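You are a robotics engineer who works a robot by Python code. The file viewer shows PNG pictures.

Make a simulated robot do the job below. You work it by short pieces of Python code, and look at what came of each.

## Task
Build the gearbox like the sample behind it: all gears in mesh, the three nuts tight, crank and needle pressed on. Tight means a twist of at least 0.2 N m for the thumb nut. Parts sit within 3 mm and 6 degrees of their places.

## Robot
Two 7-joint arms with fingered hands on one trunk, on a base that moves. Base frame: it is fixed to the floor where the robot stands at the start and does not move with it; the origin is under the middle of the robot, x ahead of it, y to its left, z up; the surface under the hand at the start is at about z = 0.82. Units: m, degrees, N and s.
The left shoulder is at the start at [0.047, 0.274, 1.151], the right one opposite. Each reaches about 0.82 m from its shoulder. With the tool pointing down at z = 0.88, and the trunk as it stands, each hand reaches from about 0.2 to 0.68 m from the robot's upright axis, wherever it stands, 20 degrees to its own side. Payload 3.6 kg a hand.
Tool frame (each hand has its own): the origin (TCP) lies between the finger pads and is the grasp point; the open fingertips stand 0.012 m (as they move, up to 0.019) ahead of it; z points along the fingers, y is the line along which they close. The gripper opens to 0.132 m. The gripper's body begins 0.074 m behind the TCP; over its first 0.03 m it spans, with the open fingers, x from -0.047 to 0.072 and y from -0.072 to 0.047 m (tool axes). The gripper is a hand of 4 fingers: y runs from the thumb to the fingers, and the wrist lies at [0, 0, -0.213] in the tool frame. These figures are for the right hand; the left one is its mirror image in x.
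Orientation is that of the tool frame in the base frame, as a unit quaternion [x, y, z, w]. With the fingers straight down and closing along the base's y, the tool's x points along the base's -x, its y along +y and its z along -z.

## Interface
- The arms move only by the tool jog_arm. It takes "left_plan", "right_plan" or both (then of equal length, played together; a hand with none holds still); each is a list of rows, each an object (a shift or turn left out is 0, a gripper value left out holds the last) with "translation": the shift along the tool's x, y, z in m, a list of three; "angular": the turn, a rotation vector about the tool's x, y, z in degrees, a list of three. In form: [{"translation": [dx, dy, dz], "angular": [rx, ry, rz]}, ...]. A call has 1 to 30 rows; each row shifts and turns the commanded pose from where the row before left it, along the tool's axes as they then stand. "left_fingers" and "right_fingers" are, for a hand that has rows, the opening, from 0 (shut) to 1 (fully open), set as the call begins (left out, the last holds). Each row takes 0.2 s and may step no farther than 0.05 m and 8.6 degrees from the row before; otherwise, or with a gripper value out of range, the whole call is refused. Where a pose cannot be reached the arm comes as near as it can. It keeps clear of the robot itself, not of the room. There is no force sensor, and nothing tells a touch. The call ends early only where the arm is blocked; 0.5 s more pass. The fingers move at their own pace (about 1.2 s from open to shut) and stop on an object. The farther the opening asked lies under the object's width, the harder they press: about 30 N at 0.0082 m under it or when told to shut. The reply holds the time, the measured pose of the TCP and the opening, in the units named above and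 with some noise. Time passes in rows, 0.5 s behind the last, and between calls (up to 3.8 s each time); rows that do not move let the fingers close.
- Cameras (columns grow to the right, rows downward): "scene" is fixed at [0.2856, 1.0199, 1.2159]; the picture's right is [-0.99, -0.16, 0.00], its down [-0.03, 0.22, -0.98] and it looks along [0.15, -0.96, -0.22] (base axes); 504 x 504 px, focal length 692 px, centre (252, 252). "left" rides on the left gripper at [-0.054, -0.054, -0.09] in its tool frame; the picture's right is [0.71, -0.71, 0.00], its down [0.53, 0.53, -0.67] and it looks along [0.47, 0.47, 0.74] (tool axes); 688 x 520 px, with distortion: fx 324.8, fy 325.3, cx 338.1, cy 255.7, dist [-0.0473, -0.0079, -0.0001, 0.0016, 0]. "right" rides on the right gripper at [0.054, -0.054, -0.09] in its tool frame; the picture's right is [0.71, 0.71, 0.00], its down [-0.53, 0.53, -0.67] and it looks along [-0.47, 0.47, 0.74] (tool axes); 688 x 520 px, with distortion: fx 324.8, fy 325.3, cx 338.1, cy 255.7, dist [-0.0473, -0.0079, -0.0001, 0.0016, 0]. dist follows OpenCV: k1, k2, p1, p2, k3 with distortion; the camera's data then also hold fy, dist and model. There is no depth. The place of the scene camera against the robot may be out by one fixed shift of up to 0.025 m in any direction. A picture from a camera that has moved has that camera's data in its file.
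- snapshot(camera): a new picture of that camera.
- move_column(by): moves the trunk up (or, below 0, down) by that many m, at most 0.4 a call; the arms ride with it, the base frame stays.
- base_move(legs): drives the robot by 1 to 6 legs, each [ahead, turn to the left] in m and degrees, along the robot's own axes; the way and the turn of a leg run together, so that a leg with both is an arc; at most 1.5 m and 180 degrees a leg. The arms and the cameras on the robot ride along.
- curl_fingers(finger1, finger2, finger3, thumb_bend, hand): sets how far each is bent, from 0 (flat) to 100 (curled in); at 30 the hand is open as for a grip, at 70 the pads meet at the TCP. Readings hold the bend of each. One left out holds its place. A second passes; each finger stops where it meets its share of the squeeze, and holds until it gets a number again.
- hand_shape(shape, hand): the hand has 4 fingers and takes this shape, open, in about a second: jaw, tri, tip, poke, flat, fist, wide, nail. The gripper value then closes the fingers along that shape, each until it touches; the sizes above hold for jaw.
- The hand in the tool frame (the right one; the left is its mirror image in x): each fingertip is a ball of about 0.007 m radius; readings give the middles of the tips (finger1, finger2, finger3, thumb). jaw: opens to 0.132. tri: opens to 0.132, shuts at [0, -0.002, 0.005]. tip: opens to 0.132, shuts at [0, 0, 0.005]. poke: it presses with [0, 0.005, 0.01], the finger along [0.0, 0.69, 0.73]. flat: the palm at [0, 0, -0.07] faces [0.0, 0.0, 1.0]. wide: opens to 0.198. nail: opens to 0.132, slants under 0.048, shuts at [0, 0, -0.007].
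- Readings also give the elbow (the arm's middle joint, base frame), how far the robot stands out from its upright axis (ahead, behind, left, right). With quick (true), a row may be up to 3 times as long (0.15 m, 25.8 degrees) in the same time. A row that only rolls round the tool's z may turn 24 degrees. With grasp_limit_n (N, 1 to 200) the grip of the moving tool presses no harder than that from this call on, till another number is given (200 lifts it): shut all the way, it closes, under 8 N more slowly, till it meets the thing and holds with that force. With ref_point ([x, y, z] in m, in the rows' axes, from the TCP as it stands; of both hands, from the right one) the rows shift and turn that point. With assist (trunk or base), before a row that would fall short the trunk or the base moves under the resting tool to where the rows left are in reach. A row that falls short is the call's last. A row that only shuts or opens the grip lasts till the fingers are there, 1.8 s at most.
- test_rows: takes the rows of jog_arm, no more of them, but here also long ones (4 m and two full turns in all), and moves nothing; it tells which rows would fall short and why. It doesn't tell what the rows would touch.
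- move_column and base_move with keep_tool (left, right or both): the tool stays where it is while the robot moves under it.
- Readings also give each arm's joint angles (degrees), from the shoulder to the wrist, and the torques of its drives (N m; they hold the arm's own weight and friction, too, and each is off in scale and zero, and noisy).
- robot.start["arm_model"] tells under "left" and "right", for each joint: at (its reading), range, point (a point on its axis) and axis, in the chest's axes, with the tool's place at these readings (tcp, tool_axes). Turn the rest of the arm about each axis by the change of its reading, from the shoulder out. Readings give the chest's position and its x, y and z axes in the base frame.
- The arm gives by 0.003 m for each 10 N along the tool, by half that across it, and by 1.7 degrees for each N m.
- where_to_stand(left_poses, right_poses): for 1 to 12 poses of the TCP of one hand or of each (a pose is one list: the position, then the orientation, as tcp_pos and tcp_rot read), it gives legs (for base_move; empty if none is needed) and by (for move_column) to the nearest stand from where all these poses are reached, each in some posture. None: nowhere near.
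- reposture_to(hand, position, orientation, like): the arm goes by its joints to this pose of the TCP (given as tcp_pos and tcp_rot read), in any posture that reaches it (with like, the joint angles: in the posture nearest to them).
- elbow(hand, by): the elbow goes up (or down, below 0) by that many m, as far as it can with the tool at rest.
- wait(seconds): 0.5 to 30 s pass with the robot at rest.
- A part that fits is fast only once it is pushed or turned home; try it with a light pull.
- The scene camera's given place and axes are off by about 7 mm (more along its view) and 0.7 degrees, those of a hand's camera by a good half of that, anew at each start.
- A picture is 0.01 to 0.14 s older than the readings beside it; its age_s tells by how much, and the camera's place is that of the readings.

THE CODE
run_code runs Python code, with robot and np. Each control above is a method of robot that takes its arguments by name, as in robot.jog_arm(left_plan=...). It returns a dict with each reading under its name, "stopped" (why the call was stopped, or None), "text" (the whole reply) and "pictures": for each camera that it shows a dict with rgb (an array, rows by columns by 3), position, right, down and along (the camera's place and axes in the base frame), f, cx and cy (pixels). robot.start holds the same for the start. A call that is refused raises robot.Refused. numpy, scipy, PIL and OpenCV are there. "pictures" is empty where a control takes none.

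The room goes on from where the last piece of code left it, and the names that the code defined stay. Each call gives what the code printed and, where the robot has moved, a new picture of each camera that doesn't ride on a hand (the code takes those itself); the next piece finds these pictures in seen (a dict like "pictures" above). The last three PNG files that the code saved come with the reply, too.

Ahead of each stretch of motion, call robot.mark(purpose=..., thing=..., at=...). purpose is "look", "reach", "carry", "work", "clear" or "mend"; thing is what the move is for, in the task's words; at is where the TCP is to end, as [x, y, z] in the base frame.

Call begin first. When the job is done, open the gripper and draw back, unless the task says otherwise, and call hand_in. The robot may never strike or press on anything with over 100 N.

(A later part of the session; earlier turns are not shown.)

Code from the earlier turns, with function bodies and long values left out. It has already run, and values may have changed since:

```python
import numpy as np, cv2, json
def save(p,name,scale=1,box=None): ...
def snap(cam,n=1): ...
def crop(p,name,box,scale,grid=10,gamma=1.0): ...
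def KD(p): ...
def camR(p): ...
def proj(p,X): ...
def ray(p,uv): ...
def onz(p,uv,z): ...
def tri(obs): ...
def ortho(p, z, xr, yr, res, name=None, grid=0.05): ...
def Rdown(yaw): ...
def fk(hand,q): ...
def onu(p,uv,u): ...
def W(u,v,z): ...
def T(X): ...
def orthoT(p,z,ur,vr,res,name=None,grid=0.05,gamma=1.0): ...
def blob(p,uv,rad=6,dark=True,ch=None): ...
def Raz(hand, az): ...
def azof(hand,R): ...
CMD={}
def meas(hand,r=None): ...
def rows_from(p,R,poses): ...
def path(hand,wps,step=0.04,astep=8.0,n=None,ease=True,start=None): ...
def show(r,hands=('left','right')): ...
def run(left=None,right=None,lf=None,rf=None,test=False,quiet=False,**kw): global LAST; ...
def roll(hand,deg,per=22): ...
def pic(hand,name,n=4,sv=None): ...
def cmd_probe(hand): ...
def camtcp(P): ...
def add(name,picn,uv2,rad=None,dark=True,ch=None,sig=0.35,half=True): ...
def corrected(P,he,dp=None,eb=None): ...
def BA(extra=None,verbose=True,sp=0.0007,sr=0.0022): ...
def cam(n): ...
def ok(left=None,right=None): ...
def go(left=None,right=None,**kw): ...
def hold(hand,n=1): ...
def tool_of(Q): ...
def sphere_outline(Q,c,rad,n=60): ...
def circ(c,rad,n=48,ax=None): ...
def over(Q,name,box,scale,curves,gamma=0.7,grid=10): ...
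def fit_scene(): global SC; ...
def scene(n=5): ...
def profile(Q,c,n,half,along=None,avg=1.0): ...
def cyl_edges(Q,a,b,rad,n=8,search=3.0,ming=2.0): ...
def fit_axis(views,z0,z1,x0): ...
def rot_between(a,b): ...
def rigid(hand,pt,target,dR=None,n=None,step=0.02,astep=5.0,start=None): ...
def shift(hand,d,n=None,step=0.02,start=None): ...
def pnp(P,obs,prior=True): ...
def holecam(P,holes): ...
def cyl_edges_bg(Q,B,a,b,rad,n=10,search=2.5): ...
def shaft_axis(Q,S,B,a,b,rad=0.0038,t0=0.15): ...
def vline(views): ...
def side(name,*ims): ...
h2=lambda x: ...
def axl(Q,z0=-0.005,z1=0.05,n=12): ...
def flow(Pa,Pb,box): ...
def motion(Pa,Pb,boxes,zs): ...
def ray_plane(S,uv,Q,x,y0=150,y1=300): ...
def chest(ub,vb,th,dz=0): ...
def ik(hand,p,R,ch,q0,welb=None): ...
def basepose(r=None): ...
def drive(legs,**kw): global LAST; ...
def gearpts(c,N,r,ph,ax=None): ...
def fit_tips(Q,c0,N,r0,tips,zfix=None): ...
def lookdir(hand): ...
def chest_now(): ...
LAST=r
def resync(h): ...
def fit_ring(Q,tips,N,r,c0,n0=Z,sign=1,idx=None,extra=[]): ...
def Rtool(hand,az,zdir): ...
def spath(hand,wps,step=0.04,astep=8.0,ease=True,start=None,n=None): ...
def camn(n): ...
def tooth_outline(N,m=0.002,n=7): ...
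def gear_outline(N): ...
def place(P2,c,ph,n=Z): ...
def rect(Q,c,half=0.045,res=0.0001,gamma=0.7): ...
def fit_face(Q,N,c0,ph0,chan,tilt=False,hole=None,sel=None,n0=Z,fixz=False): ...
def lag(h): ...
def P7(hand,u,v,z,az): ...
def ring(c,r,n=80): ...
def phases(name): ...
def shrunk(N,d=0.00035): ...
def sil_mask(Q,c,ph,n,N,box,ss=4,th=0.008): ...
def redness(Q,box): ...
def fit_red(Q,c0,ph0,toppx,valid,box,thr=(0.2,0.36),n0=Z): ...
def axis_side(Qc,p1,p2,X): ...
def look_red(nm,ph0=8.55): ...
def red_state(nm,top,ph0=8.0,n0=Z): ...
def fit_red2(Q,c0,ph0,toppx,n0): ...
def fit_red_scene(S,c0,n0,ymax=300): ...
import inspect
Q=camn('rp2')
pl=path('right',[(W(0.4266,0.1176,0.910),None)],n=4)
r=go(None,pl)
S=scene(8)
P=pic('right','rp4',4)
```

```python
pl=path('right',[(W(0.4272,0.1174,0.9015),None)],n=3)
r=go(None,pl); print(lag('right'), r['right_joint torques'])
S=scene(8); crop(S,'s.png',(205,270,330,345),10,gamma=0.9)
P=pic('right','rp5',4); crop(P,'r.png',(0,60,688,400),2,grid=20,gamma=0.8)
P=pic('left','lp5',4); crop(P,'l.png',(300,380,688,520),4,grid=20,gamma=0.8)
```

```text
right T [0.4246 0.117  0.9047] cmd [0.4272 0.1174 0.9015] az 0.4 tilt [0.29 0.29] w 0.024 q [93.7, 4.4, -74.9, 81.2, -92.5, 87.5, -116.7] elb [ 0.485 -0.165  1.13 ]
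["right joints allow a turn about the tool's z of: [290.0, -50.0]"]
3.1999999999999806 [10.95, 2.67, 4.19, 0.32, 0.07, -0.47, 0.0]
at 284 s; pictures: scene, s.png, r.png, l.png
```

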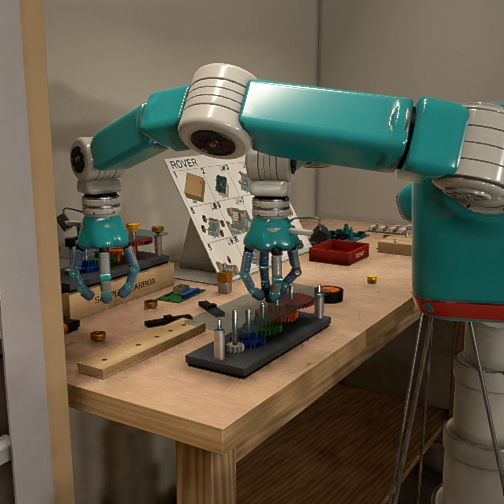

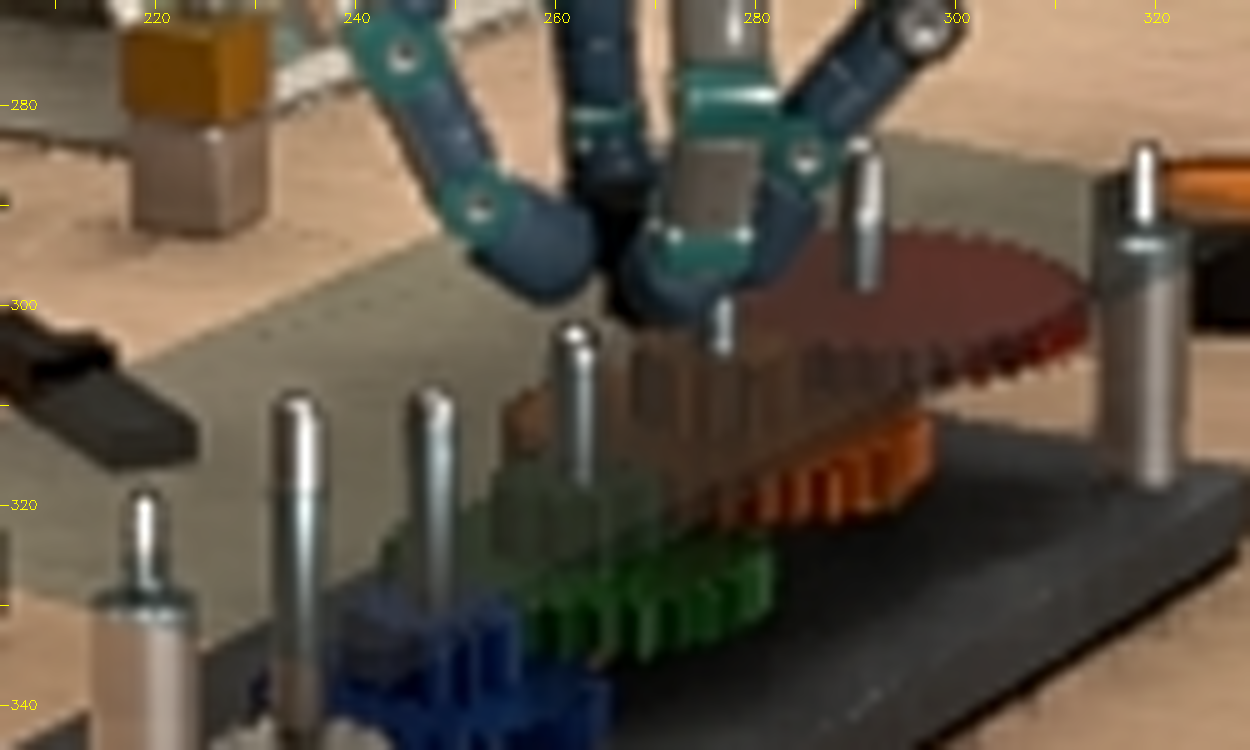

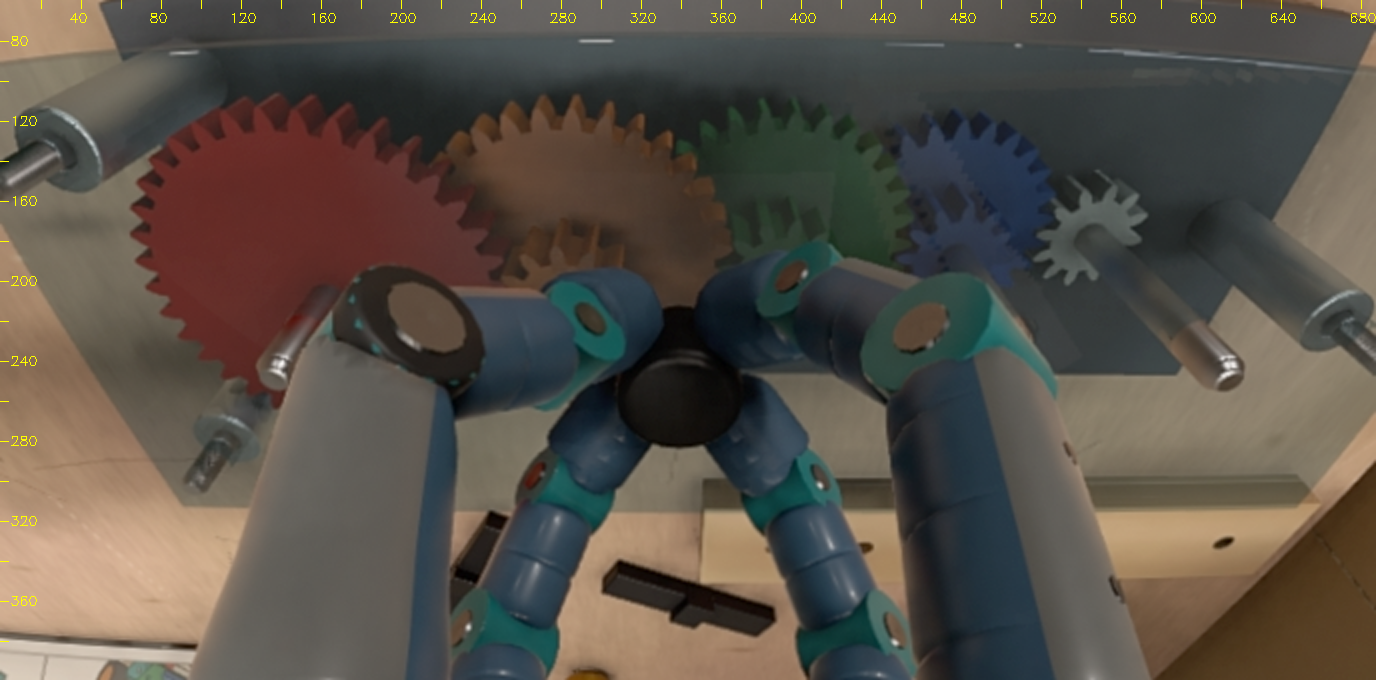

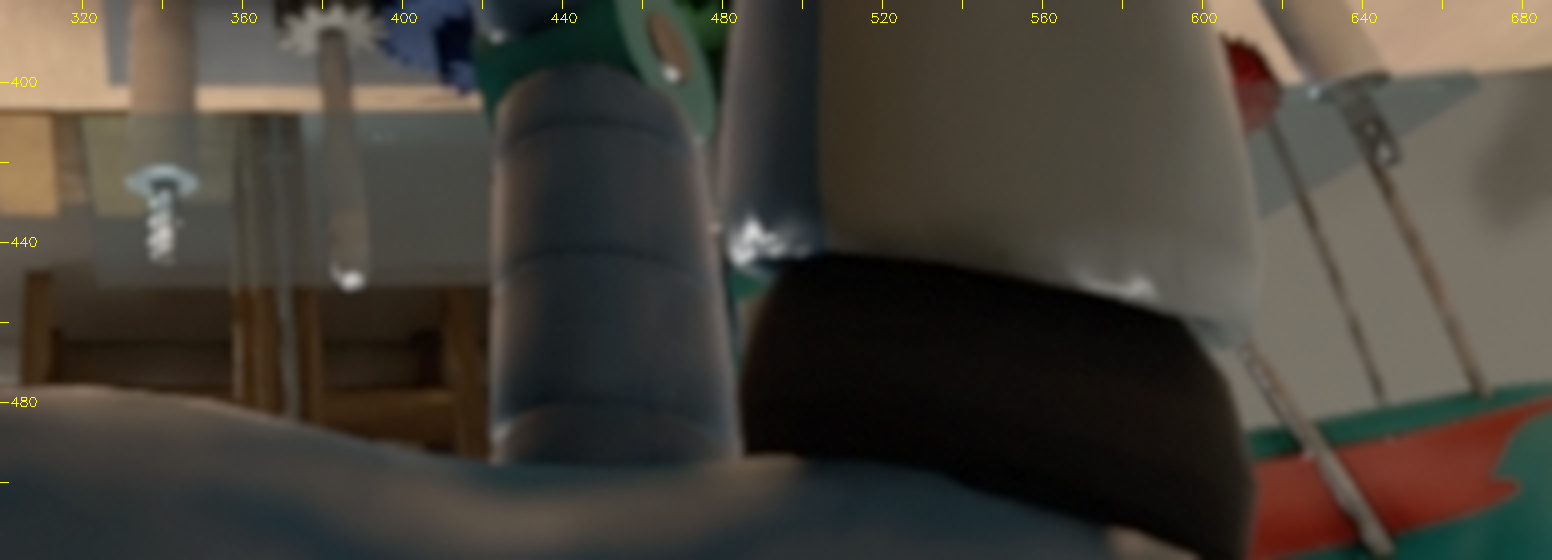

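```python
park=W(0.46,-0.59,1.0)
p0=CMD['right'][0]
a0=azof('right',CMD['right'][1]); print(a0)
pl0=path('right',[(W(0.4268,0.1176,0.9045),None)],n=2)
pl1=path('right',[(W(0.4268,0.1176,0.935),None),(W(0.43,0.06,0.975),a0-5),(W(0.50,-0.25,1.0),a0-30),(park,a0-55)],step=0.045,start=pl0[-1])
print(len(pl0+pl1))
t=run(None,pl0+pl1,test=True)
```

```text
3.8393783748212236e-14
21
every row is in reach
right fingertips at the last pose, as now bent (base frame): [[0.204, -0.71, 0.996], [0.208, -0.729, 0.996], [0.189, -0.733, 0.996], [0.186, -0.714, 0.996]]
at 284 s; pictures: scene
```

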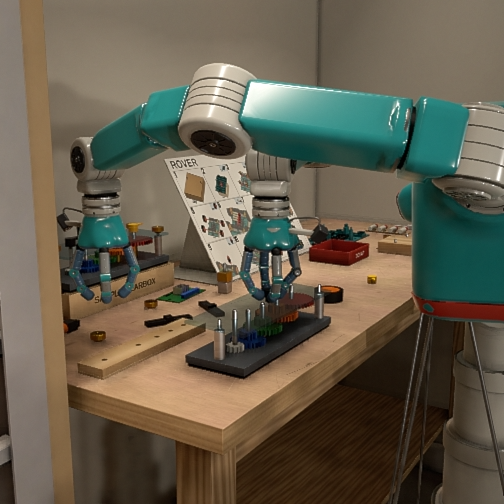

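```python
robot.mark(purpose='clear',thing='top plate',at=list(map(float,park)))
r=go(None,pl0+pl1,rf=0.036/0.132)
S=scene(8); crop(S,'s.png',(180,265,345,385),7,gamma=0.9)
P=pic('right','rpark',4); crop(P,'r.png',(0,0,688,520),2,grid=20,gamma=0.8)
print(r["left joints allow a turn about the tool's z of"] if "left joints allow a turn about the tool's z of" in r else None, r['left_joint angles'])
```

```text
right T [ 0.46   -0.5892  0.9977] cmd [ 0.46 -0.59  1.  ] az 305.2 tilt [-0.02  0.16] w 0.0369 q [59.6, 136.2, -74.6, 118.7, -64.6, 71.5, -161.1] elb [ 0.182 -0.605  1.293]
["right joints allow a turn about the tool's z of: [350.0, -10.0]"]
None [99.6, 32.8, -108.5, 52.0, -59.0, 72.8, -27.8]
at 288 s; pictures: scene, s.png, r.png
```

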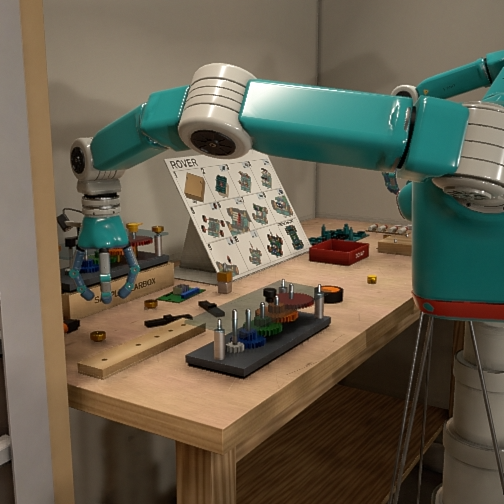

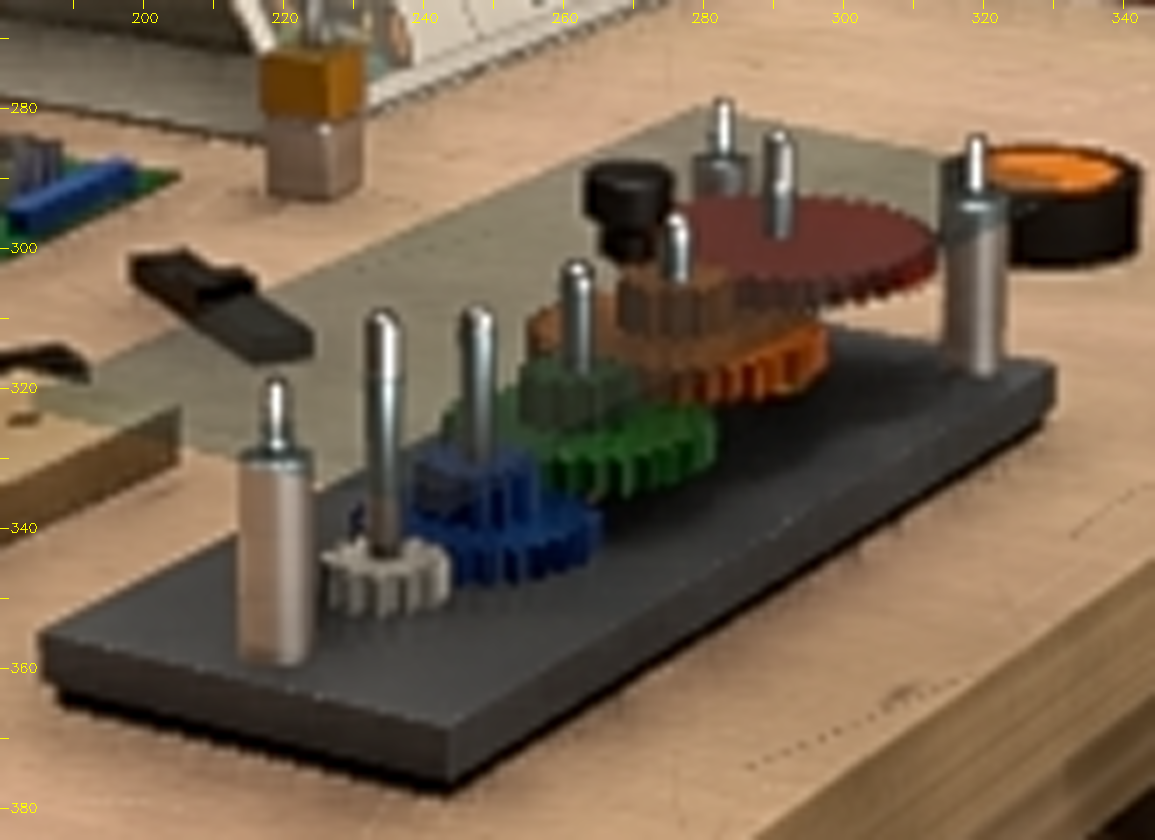

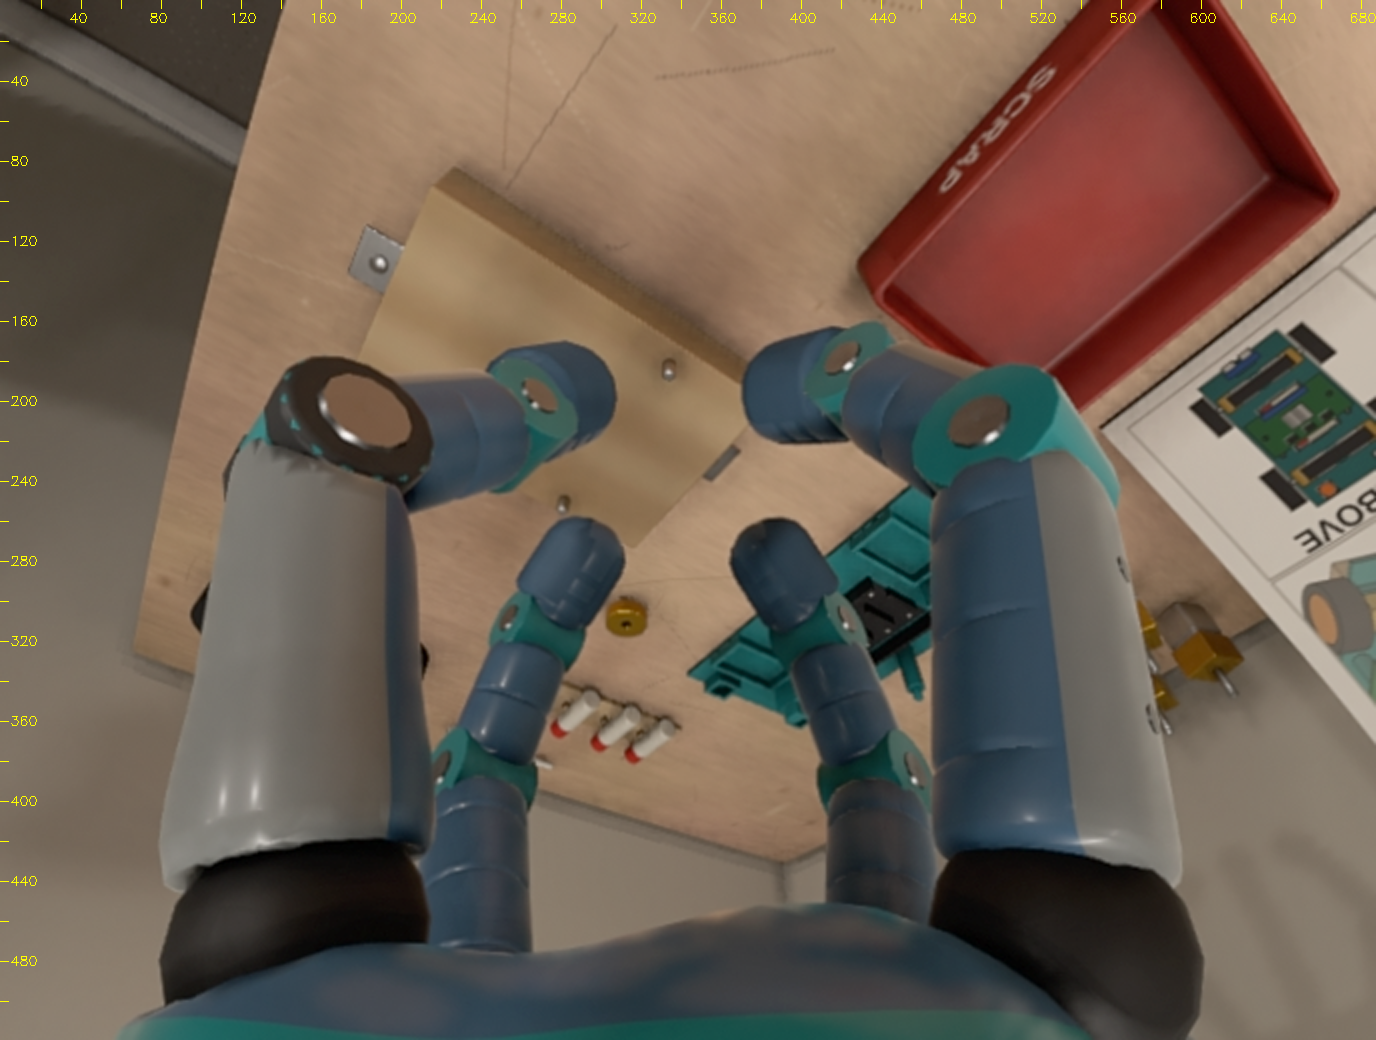

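```python
print(T(np.array(LAST['left_elbow'])))
robot.mark(purpose='reach',thing='thumb nut',at=list(map(float,W(0.674,0.259,0.835))))
r=drive([[0.0,-19.0]],keep_tool='left')
print(r['text'][:1500])
P=pic('left','ln1',4); crop(P,'l.png',(0,0,688,520),2,grid=20,gamma=0.8)
```

```text
[0.3805 0.3179 1.1978]
base [ 0.1079 -0.0612] -5.8 t 292.1
left T [0.6535 0.2521 0.9066] cmd [0.655 0.257 0.91 ] az 179.4 tilt [-0.06  0.1 ] w 0.0362 q [104.5, 66.3, -118.6, 88.4, -65.3, 61.9, -9.6] elb [0.429 0.383 1.247]
right T [ 0.2697 -0.6742  0.9989] cmd [ 0.2701 -0.6592  1.    ] az 286.0 tilt [ 0.16 -0.01] w 0.0369 q [59.9, 135.7, -76.0, 115.4, -64.4, 71.8, -164.3] elb [ 0.003 -0.587  1.289]
t: 292.1
left_tcp_pos: [0.7002, -0.0196, 0.9066]
left_tcp_rot: [-0.189, 0.982, 0.001, 0.0]
left_grip_width: 0.0362
left_shape: jaw
left_bend: [59.0, 60.0, 59.0, 59.0]
left_fingertips: [[-0.0258, -0.0002, 0.0052], [0.0001, 0.0241, 0.0041], [0.0256, -0.0001, 0.0052], [0.0002, -0.0238, 0.0047]]
left_joint angles: [104.5, 66.3, -118.6, 88.4, -65.3, 61.9, -9.6]
left_joint torques: [11.0, 1.8, 4.54, -1.02, 0.0, 0.11, 0.19]
left_elbow: [0.5432, 0.1878, 1.2469]
right_tcp_pos: [-0.0113, -0.7261, 0.9989]
right_tcp_rot: [0.945, 0.327, 0.001, 0.001]
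right_grip_width: 0.0369
right_shape: jaw
right_bend: [59.0, 59.0, 59.0, 59.0]
right_fingertips: [[0.0246, 0.0001, 0.0045], [-0.0004, 0.0248, 0.0054], [-0.0248, 0.0005, 0.005], [-0.0004, -0.0247, 0.0053]]
right_joint angles: [59.9, 135.7, -76.0, 115.4, -64.4, 71.8, -164.3]
right_joint torques: [1.4, 6.27, 4.71, -1.72, 0.09, -0.01, -0.01]
right_elbow: [-0.2233, -0.5429, 1.2886]
trunk travel left (down, up): [-0.403, 0.272]
robot x, y, heading: [0.0759, -0.0981, -28.5]
stands out: [0.616, 0.261, 0.55, 0.655]
chest position: [0.0862, -0.1013, 1.1263]
chest axes: [[0.8789, -0.4756, -0.0371], [0.4759, 0.8795, -0.0001], [0.0327, -0.0175, 0.9993]]
at 292 s; pictures: scene, l.png
```

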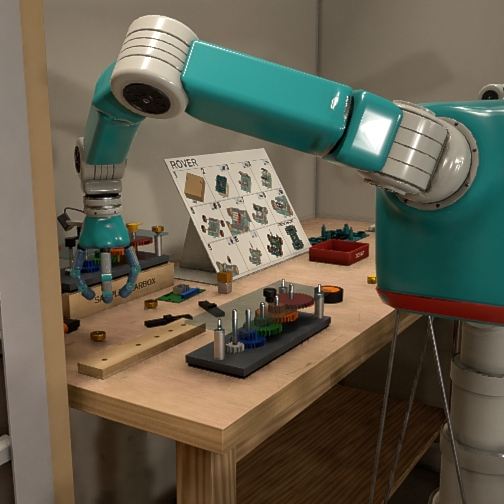

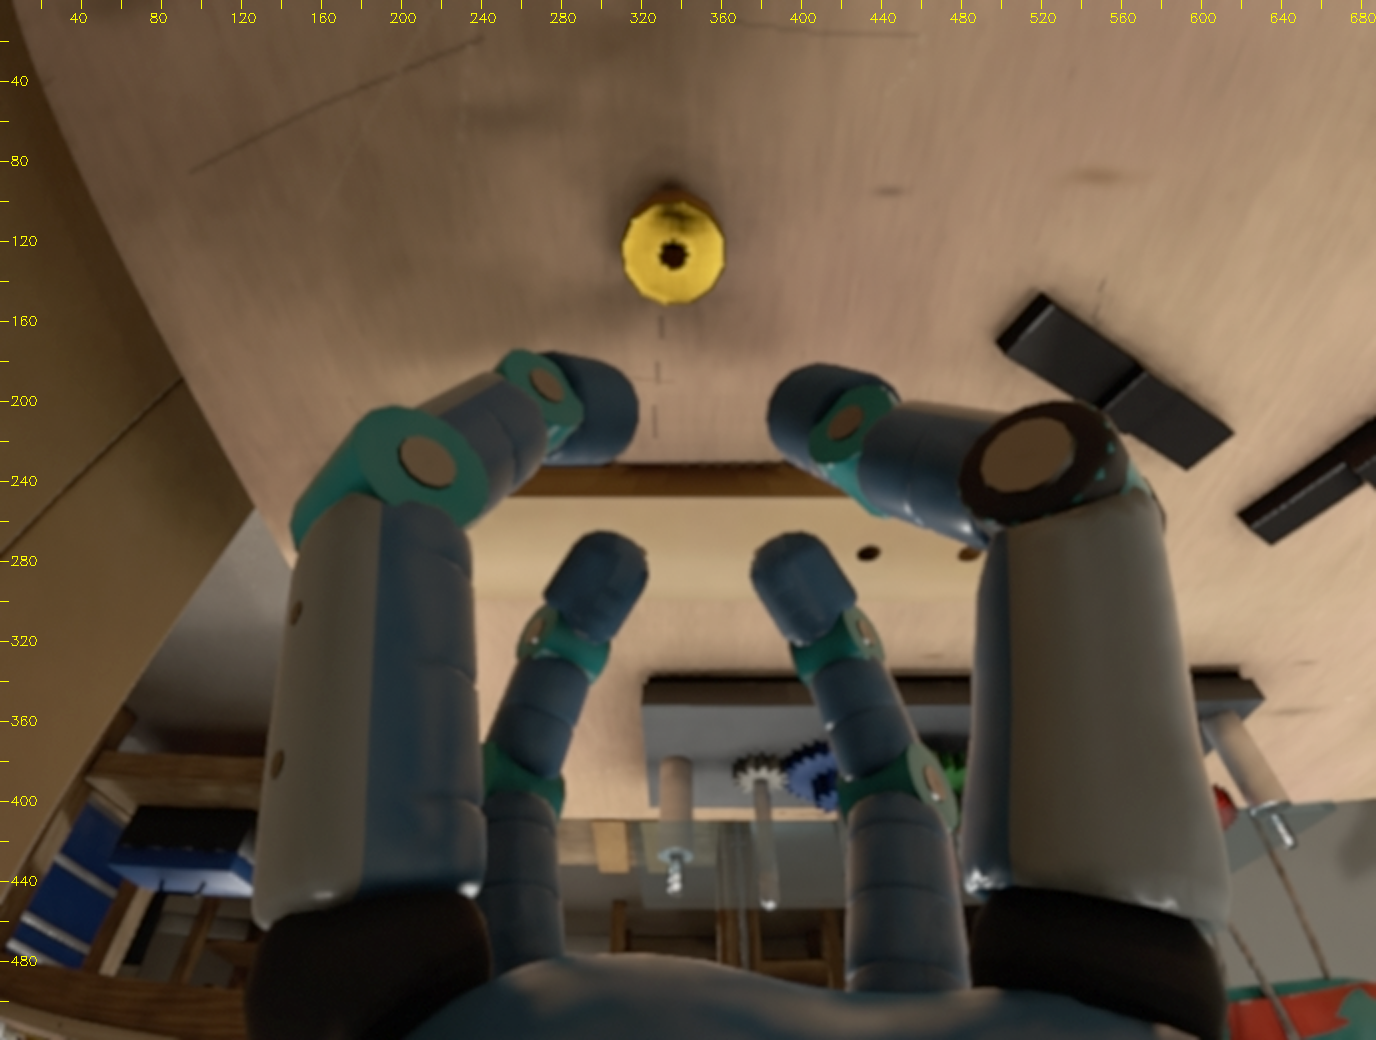

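```python
resync('left'); resync('right')
print(T(CMD['left'][0]),azof('left',CMD['left'][1]))
Q=camn('ln1'); S=scene(10)
for z in (0.830,0.833,0.836):
    c=onz(Q,(336.3,126.7),z); a=onz(Q,(310.8,126.7),z); b=onz(Q,(361.5,126.7),z)
    print(z,T(c),np.linalg.norm(a-b), proj(S,np.array([c+[0,0,0.003]])))
crop(Q,'a.png',(296,76,376,166),10,gamma=0.6)
crop(S,'s.png',(80,285,170,350),12,gamma=0.8)
crop(S,'s2.png',(55,210,185,300),9,gamma=0.8)
```

```text
[0.6535 0.2521 0.91  ] 179.38001392150997
0.83 [0.6722 0.2588 0.83  ] 0.025853164981987652 [[ 98.2548 335.063 ]]
0.833 [0.6733 0.2587 0.833 ] 0.025385978878267653 [[ 97.7012 333.2104]]
0.836 [0.6744 0.2587 0.836 ] 0.024918792774547702 [[ 97.1474 331.3576]]
at 292 s; pictures: a.png, s.png, s2.png
```

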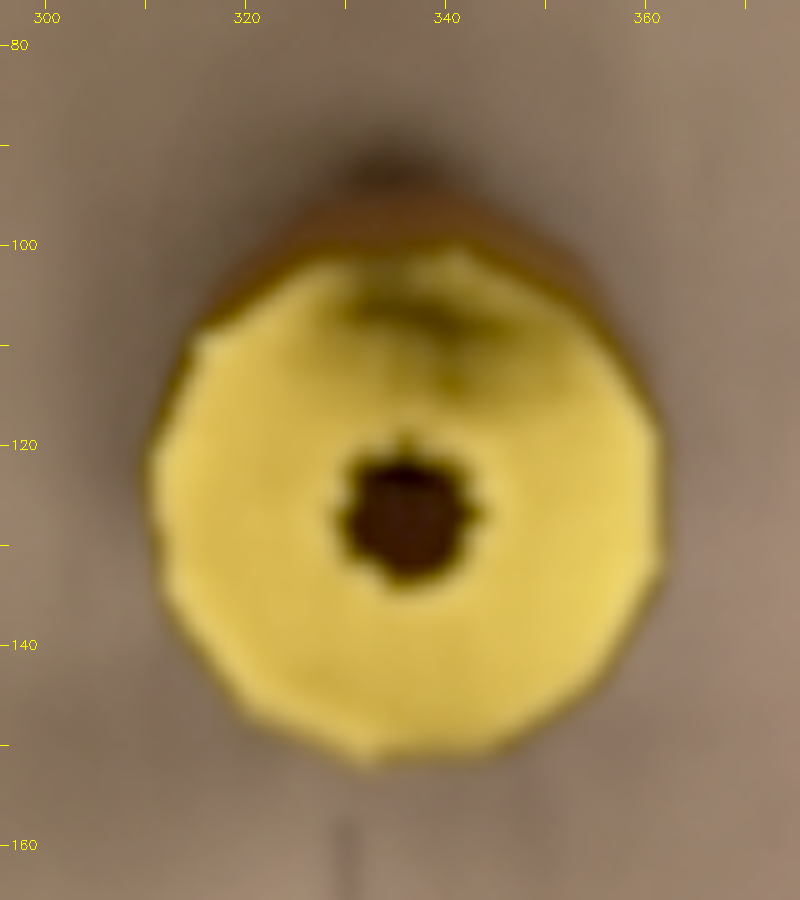

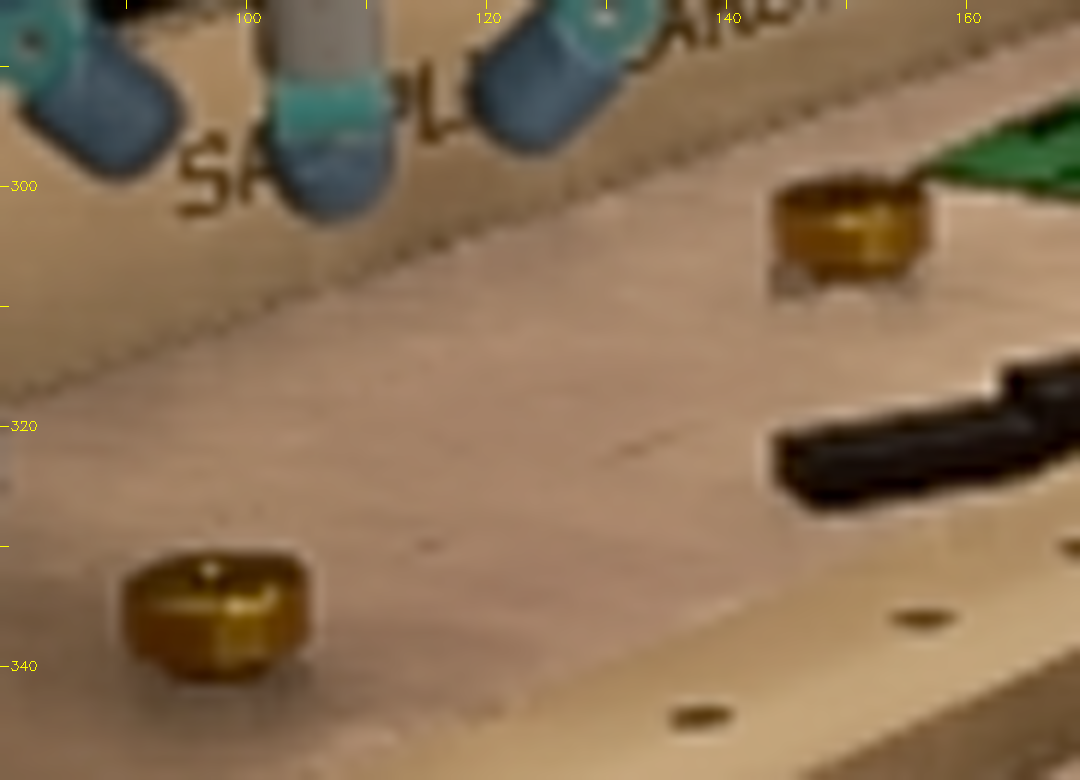

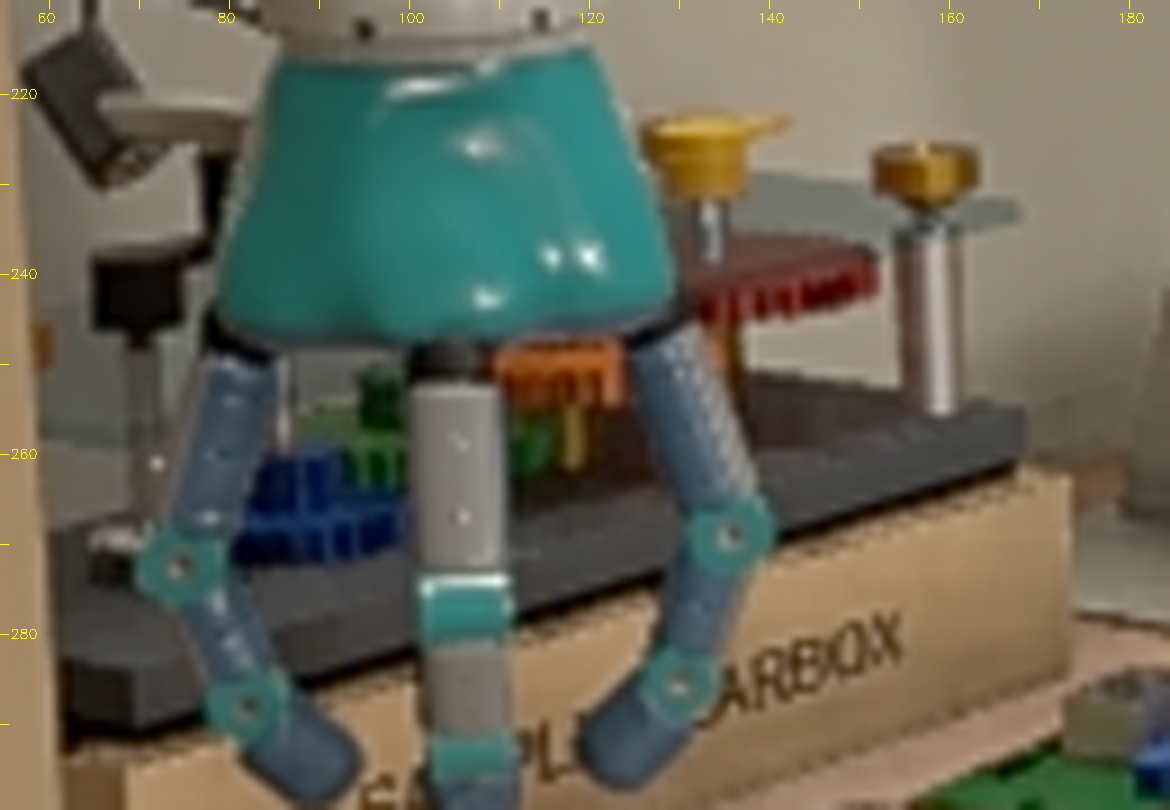

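```python
def rowsL(hand,wps):
    # long rows for test_rows
    st=CMD[hand]; out=[]
    pl=path(hand,wps,step=0.12,astep=25,ease=False)
    return pl
for nm,uv in [('stL',(0.4287,0.2607)),('stF',(0.463,0.008)),('stN',(0.391,0.009))]:
    for sg in (1,-1):
        pl=path('left',[(W(uv[0],uv[1],0.92),180)],n=4,ease=False)
        p=pl[-1][0]
        pl+=[(p,Raz('left',180+sg*10*(i+1))) for i in range(25)]
        a=rows_from(*CMD['left'],pl)
        t=robot.test_rows(left_plan=a); print(nm,sg,t['text'][:420].replace('\n',' | '))
```

```text
stL 1 left hand would fall short: row 20, 21, 22, 23, 24, 25, 26, 27, 28, 29 (row 20: joint 4, 7 at its end (1 is at the shoulder); short by 0.001 m and 8.0 degrees; another posture of the arm reaches the last pose; with assist the robot looks for a place from which the rows are in reach) | left fingertips at the last pose, as now bent (base frame): [[0.497, 0.05, 0.912], [0.52, 0.076, 0.912], [0.495, 0.1, 0.912], [0.472, 0.
stL -1 left hand would fall short: row 24, 25, 26, 27, 28, 29 (row 24: joint 4, 7 at its end (1 is at the shoulder); short by 0.0 m and 7.0 degrees; another posture of the arm reaches the last pose; with assist the robot looks for a place from which the rows are in reach) | left fingertips at the last pose, as now bent (base frame): [[0.48, 0.094, 0.912], [0.479, 0.059, 0.912], [0.513, 0.057, 0.912], [0.514, 0.092, 0.912]]
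stF 1 left hand would fall short: row 23, 24, 25, 26, 27, 28, 29 (row 23: joint 3, 7 at its end (1 is at the shoulder); short by 0.001 m and 10.0 degrees; another posture of the arm reaches the last pose; with assist the robot looks for a place from which the rows are in reach) | left fingertips at the last pose, as now bent (base frame): [[0.432, -0.196, 0.912], [0.455, -0.17, 0.912], [0.43, -0.146, 0.912], [0.407, -0.172, 
stF -1 left hand would fall short: row 28, 29 (row 28: joint 7 at its end (1 is at the shoulder); short by 0.001 m and 12.0 degrees; another posture of the arm reaches the last pose; with assist the robot looks for a place from which the rows are in reach) | left fingertips at the last pose, as now bent (base frame): [[0.414, -0.153, 0.912], [0.413, -0.188, 0.912], [0.448, -0.19, 0.912], [0.449, -0.155, 0.912]]
stN 1 left hand would fall short: row 26, 27, 28, 29 (row 26: the arm would meet the robot's body; short by 0.0 m and 8.0 degrees; another posture of the arm reaches the last pose; with assist the robot looks for a place from which the rows are in reach) | left fingertips at the last pose, as now bent (base frame): [[0.366, -0.168, 0.912], [0.389, -0.142, 0.912], [0.364, -0.118, 0.912], [0.341, -0.144, 0.912]]
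stN -1 left hand would fall short: row 29 (row 29: joint 7 at its end (1 is at the shoulder); short by 0.001 m and 6.0 degrees; another posture of the arm reaches the last pose; with assist the robot looks for a place from which the rows are in reach) | left fingertips at the last pose, as now bent (base frame): [[0.348, -0.124, 0.912], [0.347, -0.159, 0.912], [0.382, -0.161, 0.912], [0.383, -0.126, 0.912]]
at 292 s; pictures: scene
```

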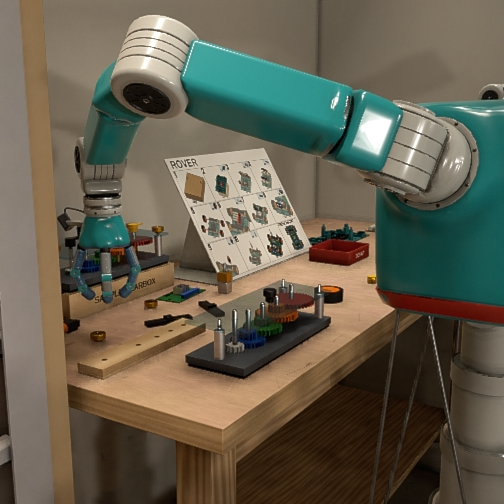

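```python
g=W(0.673,0.2582,0.836)
robot.mark(purpose='reach',thing='thumb nut',at=list(map(float,g)))
pl=path('left',[(W(0.671,0.2576,0.872),210),(W(0.673,0.2582,0.850),223),(g,225)],step=0.02)
print(len(pl))
r=go(pl,None); print(lag('left'), r['left_joint torques'], r['left_fingertips'])
P=pic('left','ln2',4); crop(P,'l.png',(200,120,500,360),4,grid=20,gamma=0.8)
S=scene(8); crop(S,'s.png',(60,295,150,360),12,gamma=0.8)
```

```text
8
left T [0.6732 0.2592 0.8318] cmd [0.673  0.2582 0.836 ] az 225.2 tilt [0.13 0.19] w 0.0364 q [97.1, 58.7, -122.8, 79.4, -62.5, 53.3, 31.3] elb [0.454 0.36  1.208]
["left joints allow a turn about the tool's z of: [200.0, -150.0]"]
-4.1999999999999815 [11.02, 3.45, 3.75, -1.31, 0.0, 0.13, 0.13] [[-0.0258, -0.0002, 0.0052], [0.0001, 0.0241, 0.0041], [0.0233, 0.0002, 0.0039], [0.0002, -0.0238, 0.0047]]
at 294 s; pictures: scene, l.png, s.png
```

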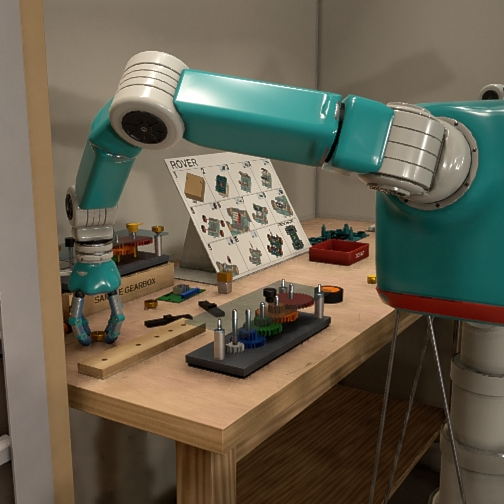

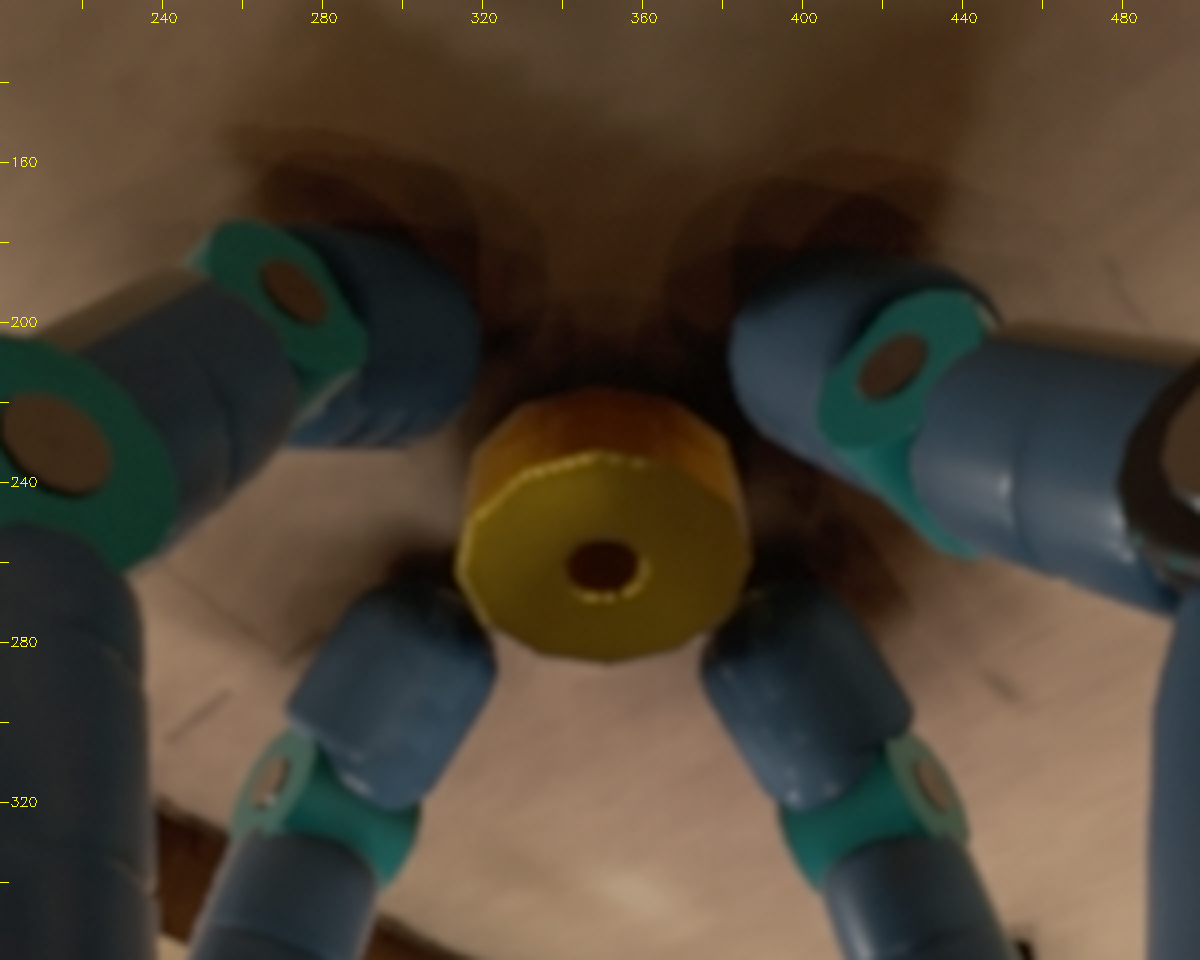

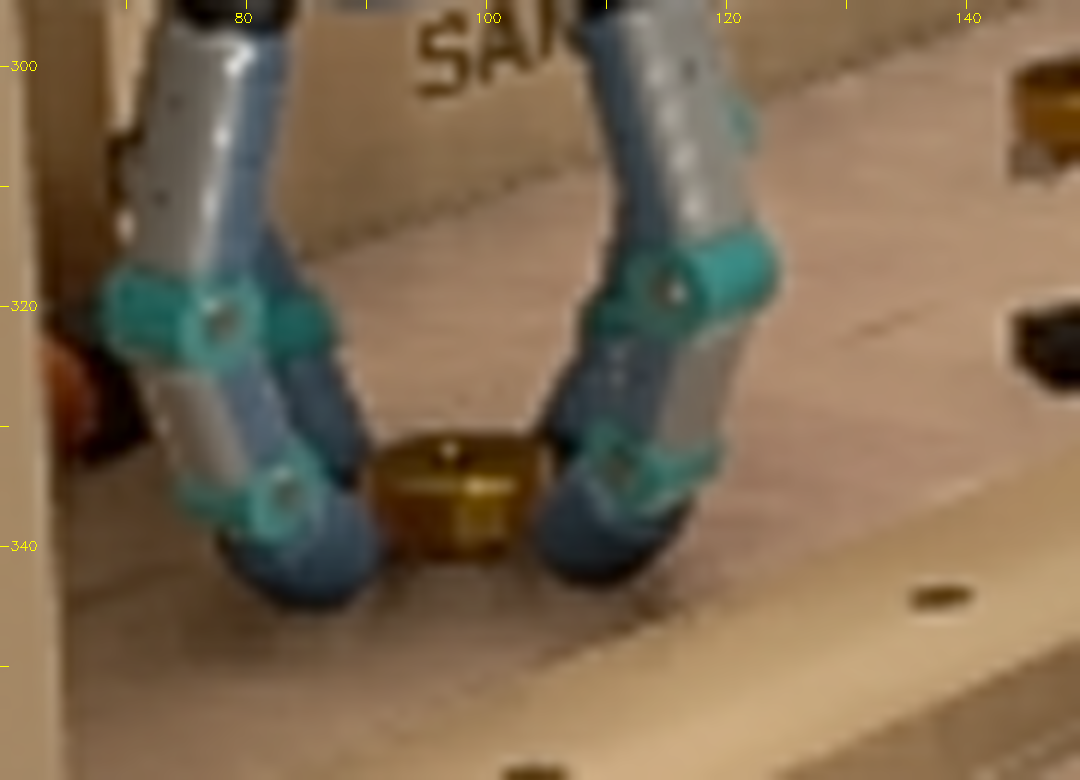

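```python
r=go(hold('left',3),None,lf=0.0165/0.132); print(lag('left'), r['left_joint torques'], r['left_fingertips'])
P=pic('left','ln3',4); crop(P,'l.png',(200,120,500,360),4,grid=20,gamma=0.8)
S=scene(8); crop(S,'s.png',(60,295,150,360),12,gamma=0.8)
```

```text
left T [0.6732 0.2591 0.8317] cmd [0.673  0.2582 0.836 ] az 225.4 tilt [0. 0.] w 0.0237 q [97.1, 58.7, -122.7, 79.3, -62.3, 53.4, 31.3] elb [0.453 0.36  1.208]
["left joints allow a turn about the tool's z of: [200.0, -150.0]"]
-4.2999999999999705 [11.6, 2.97, 3.77, -1.07, -0.02, 0.1, 0.2] [[-0.0167, -0.0004, 0.004], [-0.0003, 0.0155, 0.0038], [0.0168, 0.0001, 0.0034], [0.0001, -0.015, 0.0039]]
at 296 s; pictures: scene, l.png, s.png
```

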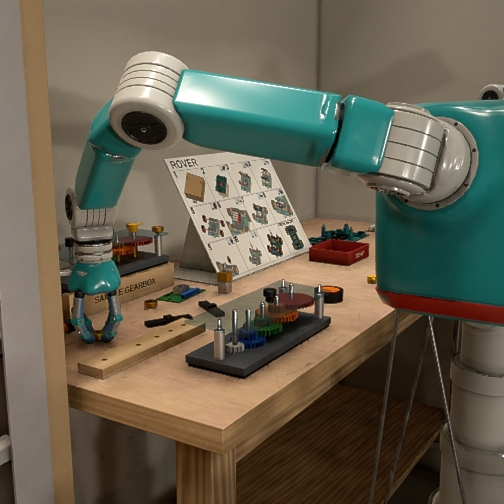

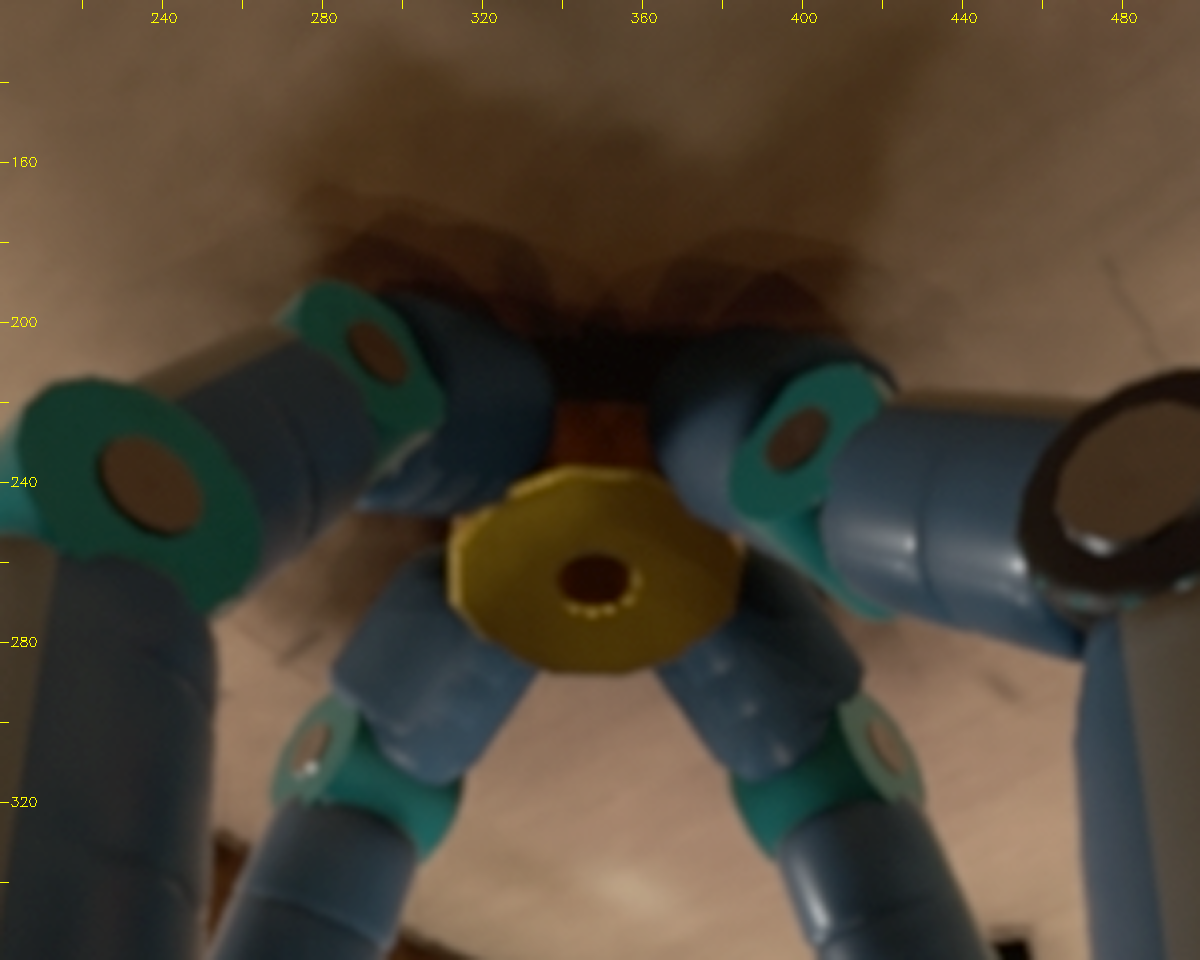

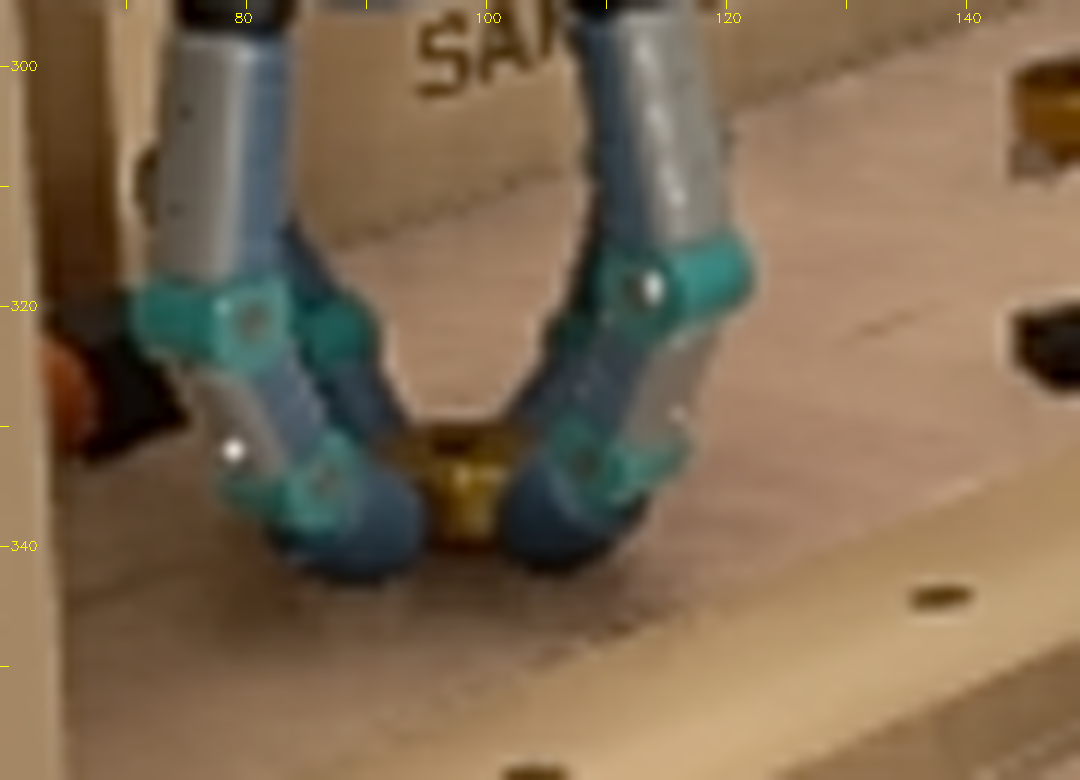

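```python
h=W(0.4287,0.2600,0.929)
robot.mark(purpose='carry',thing='thumb nut',at=list(map(float,W(0.4287,0.2607,0.908))))
pl=path('left',[(W(0.670,0.2582,0.870),235),(W(0.60,0.259,0.935),262),(W(0.48,0.260,0.945),295),(h,310)],step=0.035)
print(len(pl))
r=go(pl,None); print(lag('left'), r['left_joint torques'], r['left_fingertips'], r['chest position'])
P=pic('left','ln4',4); crop(P,'l.png',(200,100,500,340),4,grid=20,gamma=0.8)
S=scene(8); crop(S,'s.png',(180,285,260,350),12,gamma=0.8)
```

```text
12
left T [0.4287 0.2589 0.9262] cmd [0.4287 0.26   0.929 ] az 310.2 tilt [-0.15  0.21] w 0.0237 q [116.5, 97.5, -124.7, 142.2, -87.1, 65.8, 150.0] elb [0.289 0.485 1.258]
["left joints allow a turn about the tool's z of: [320.0, -20.0]"]
-2.8000000000000247 [5.17, -3.83, 3.88, 0.27, 0.01, 0.13, 0.14] [[-0.0167, -0.0004, 0.004], [-0.0003, 0.0155, 0.0038], [0.0168, 0.0001, 0.0034], [0.0001, -0.015, 0.0039]] [0.0861, -0.1014, 1.1262]
at 299 s; pictures: scene, l.png, s.png
```

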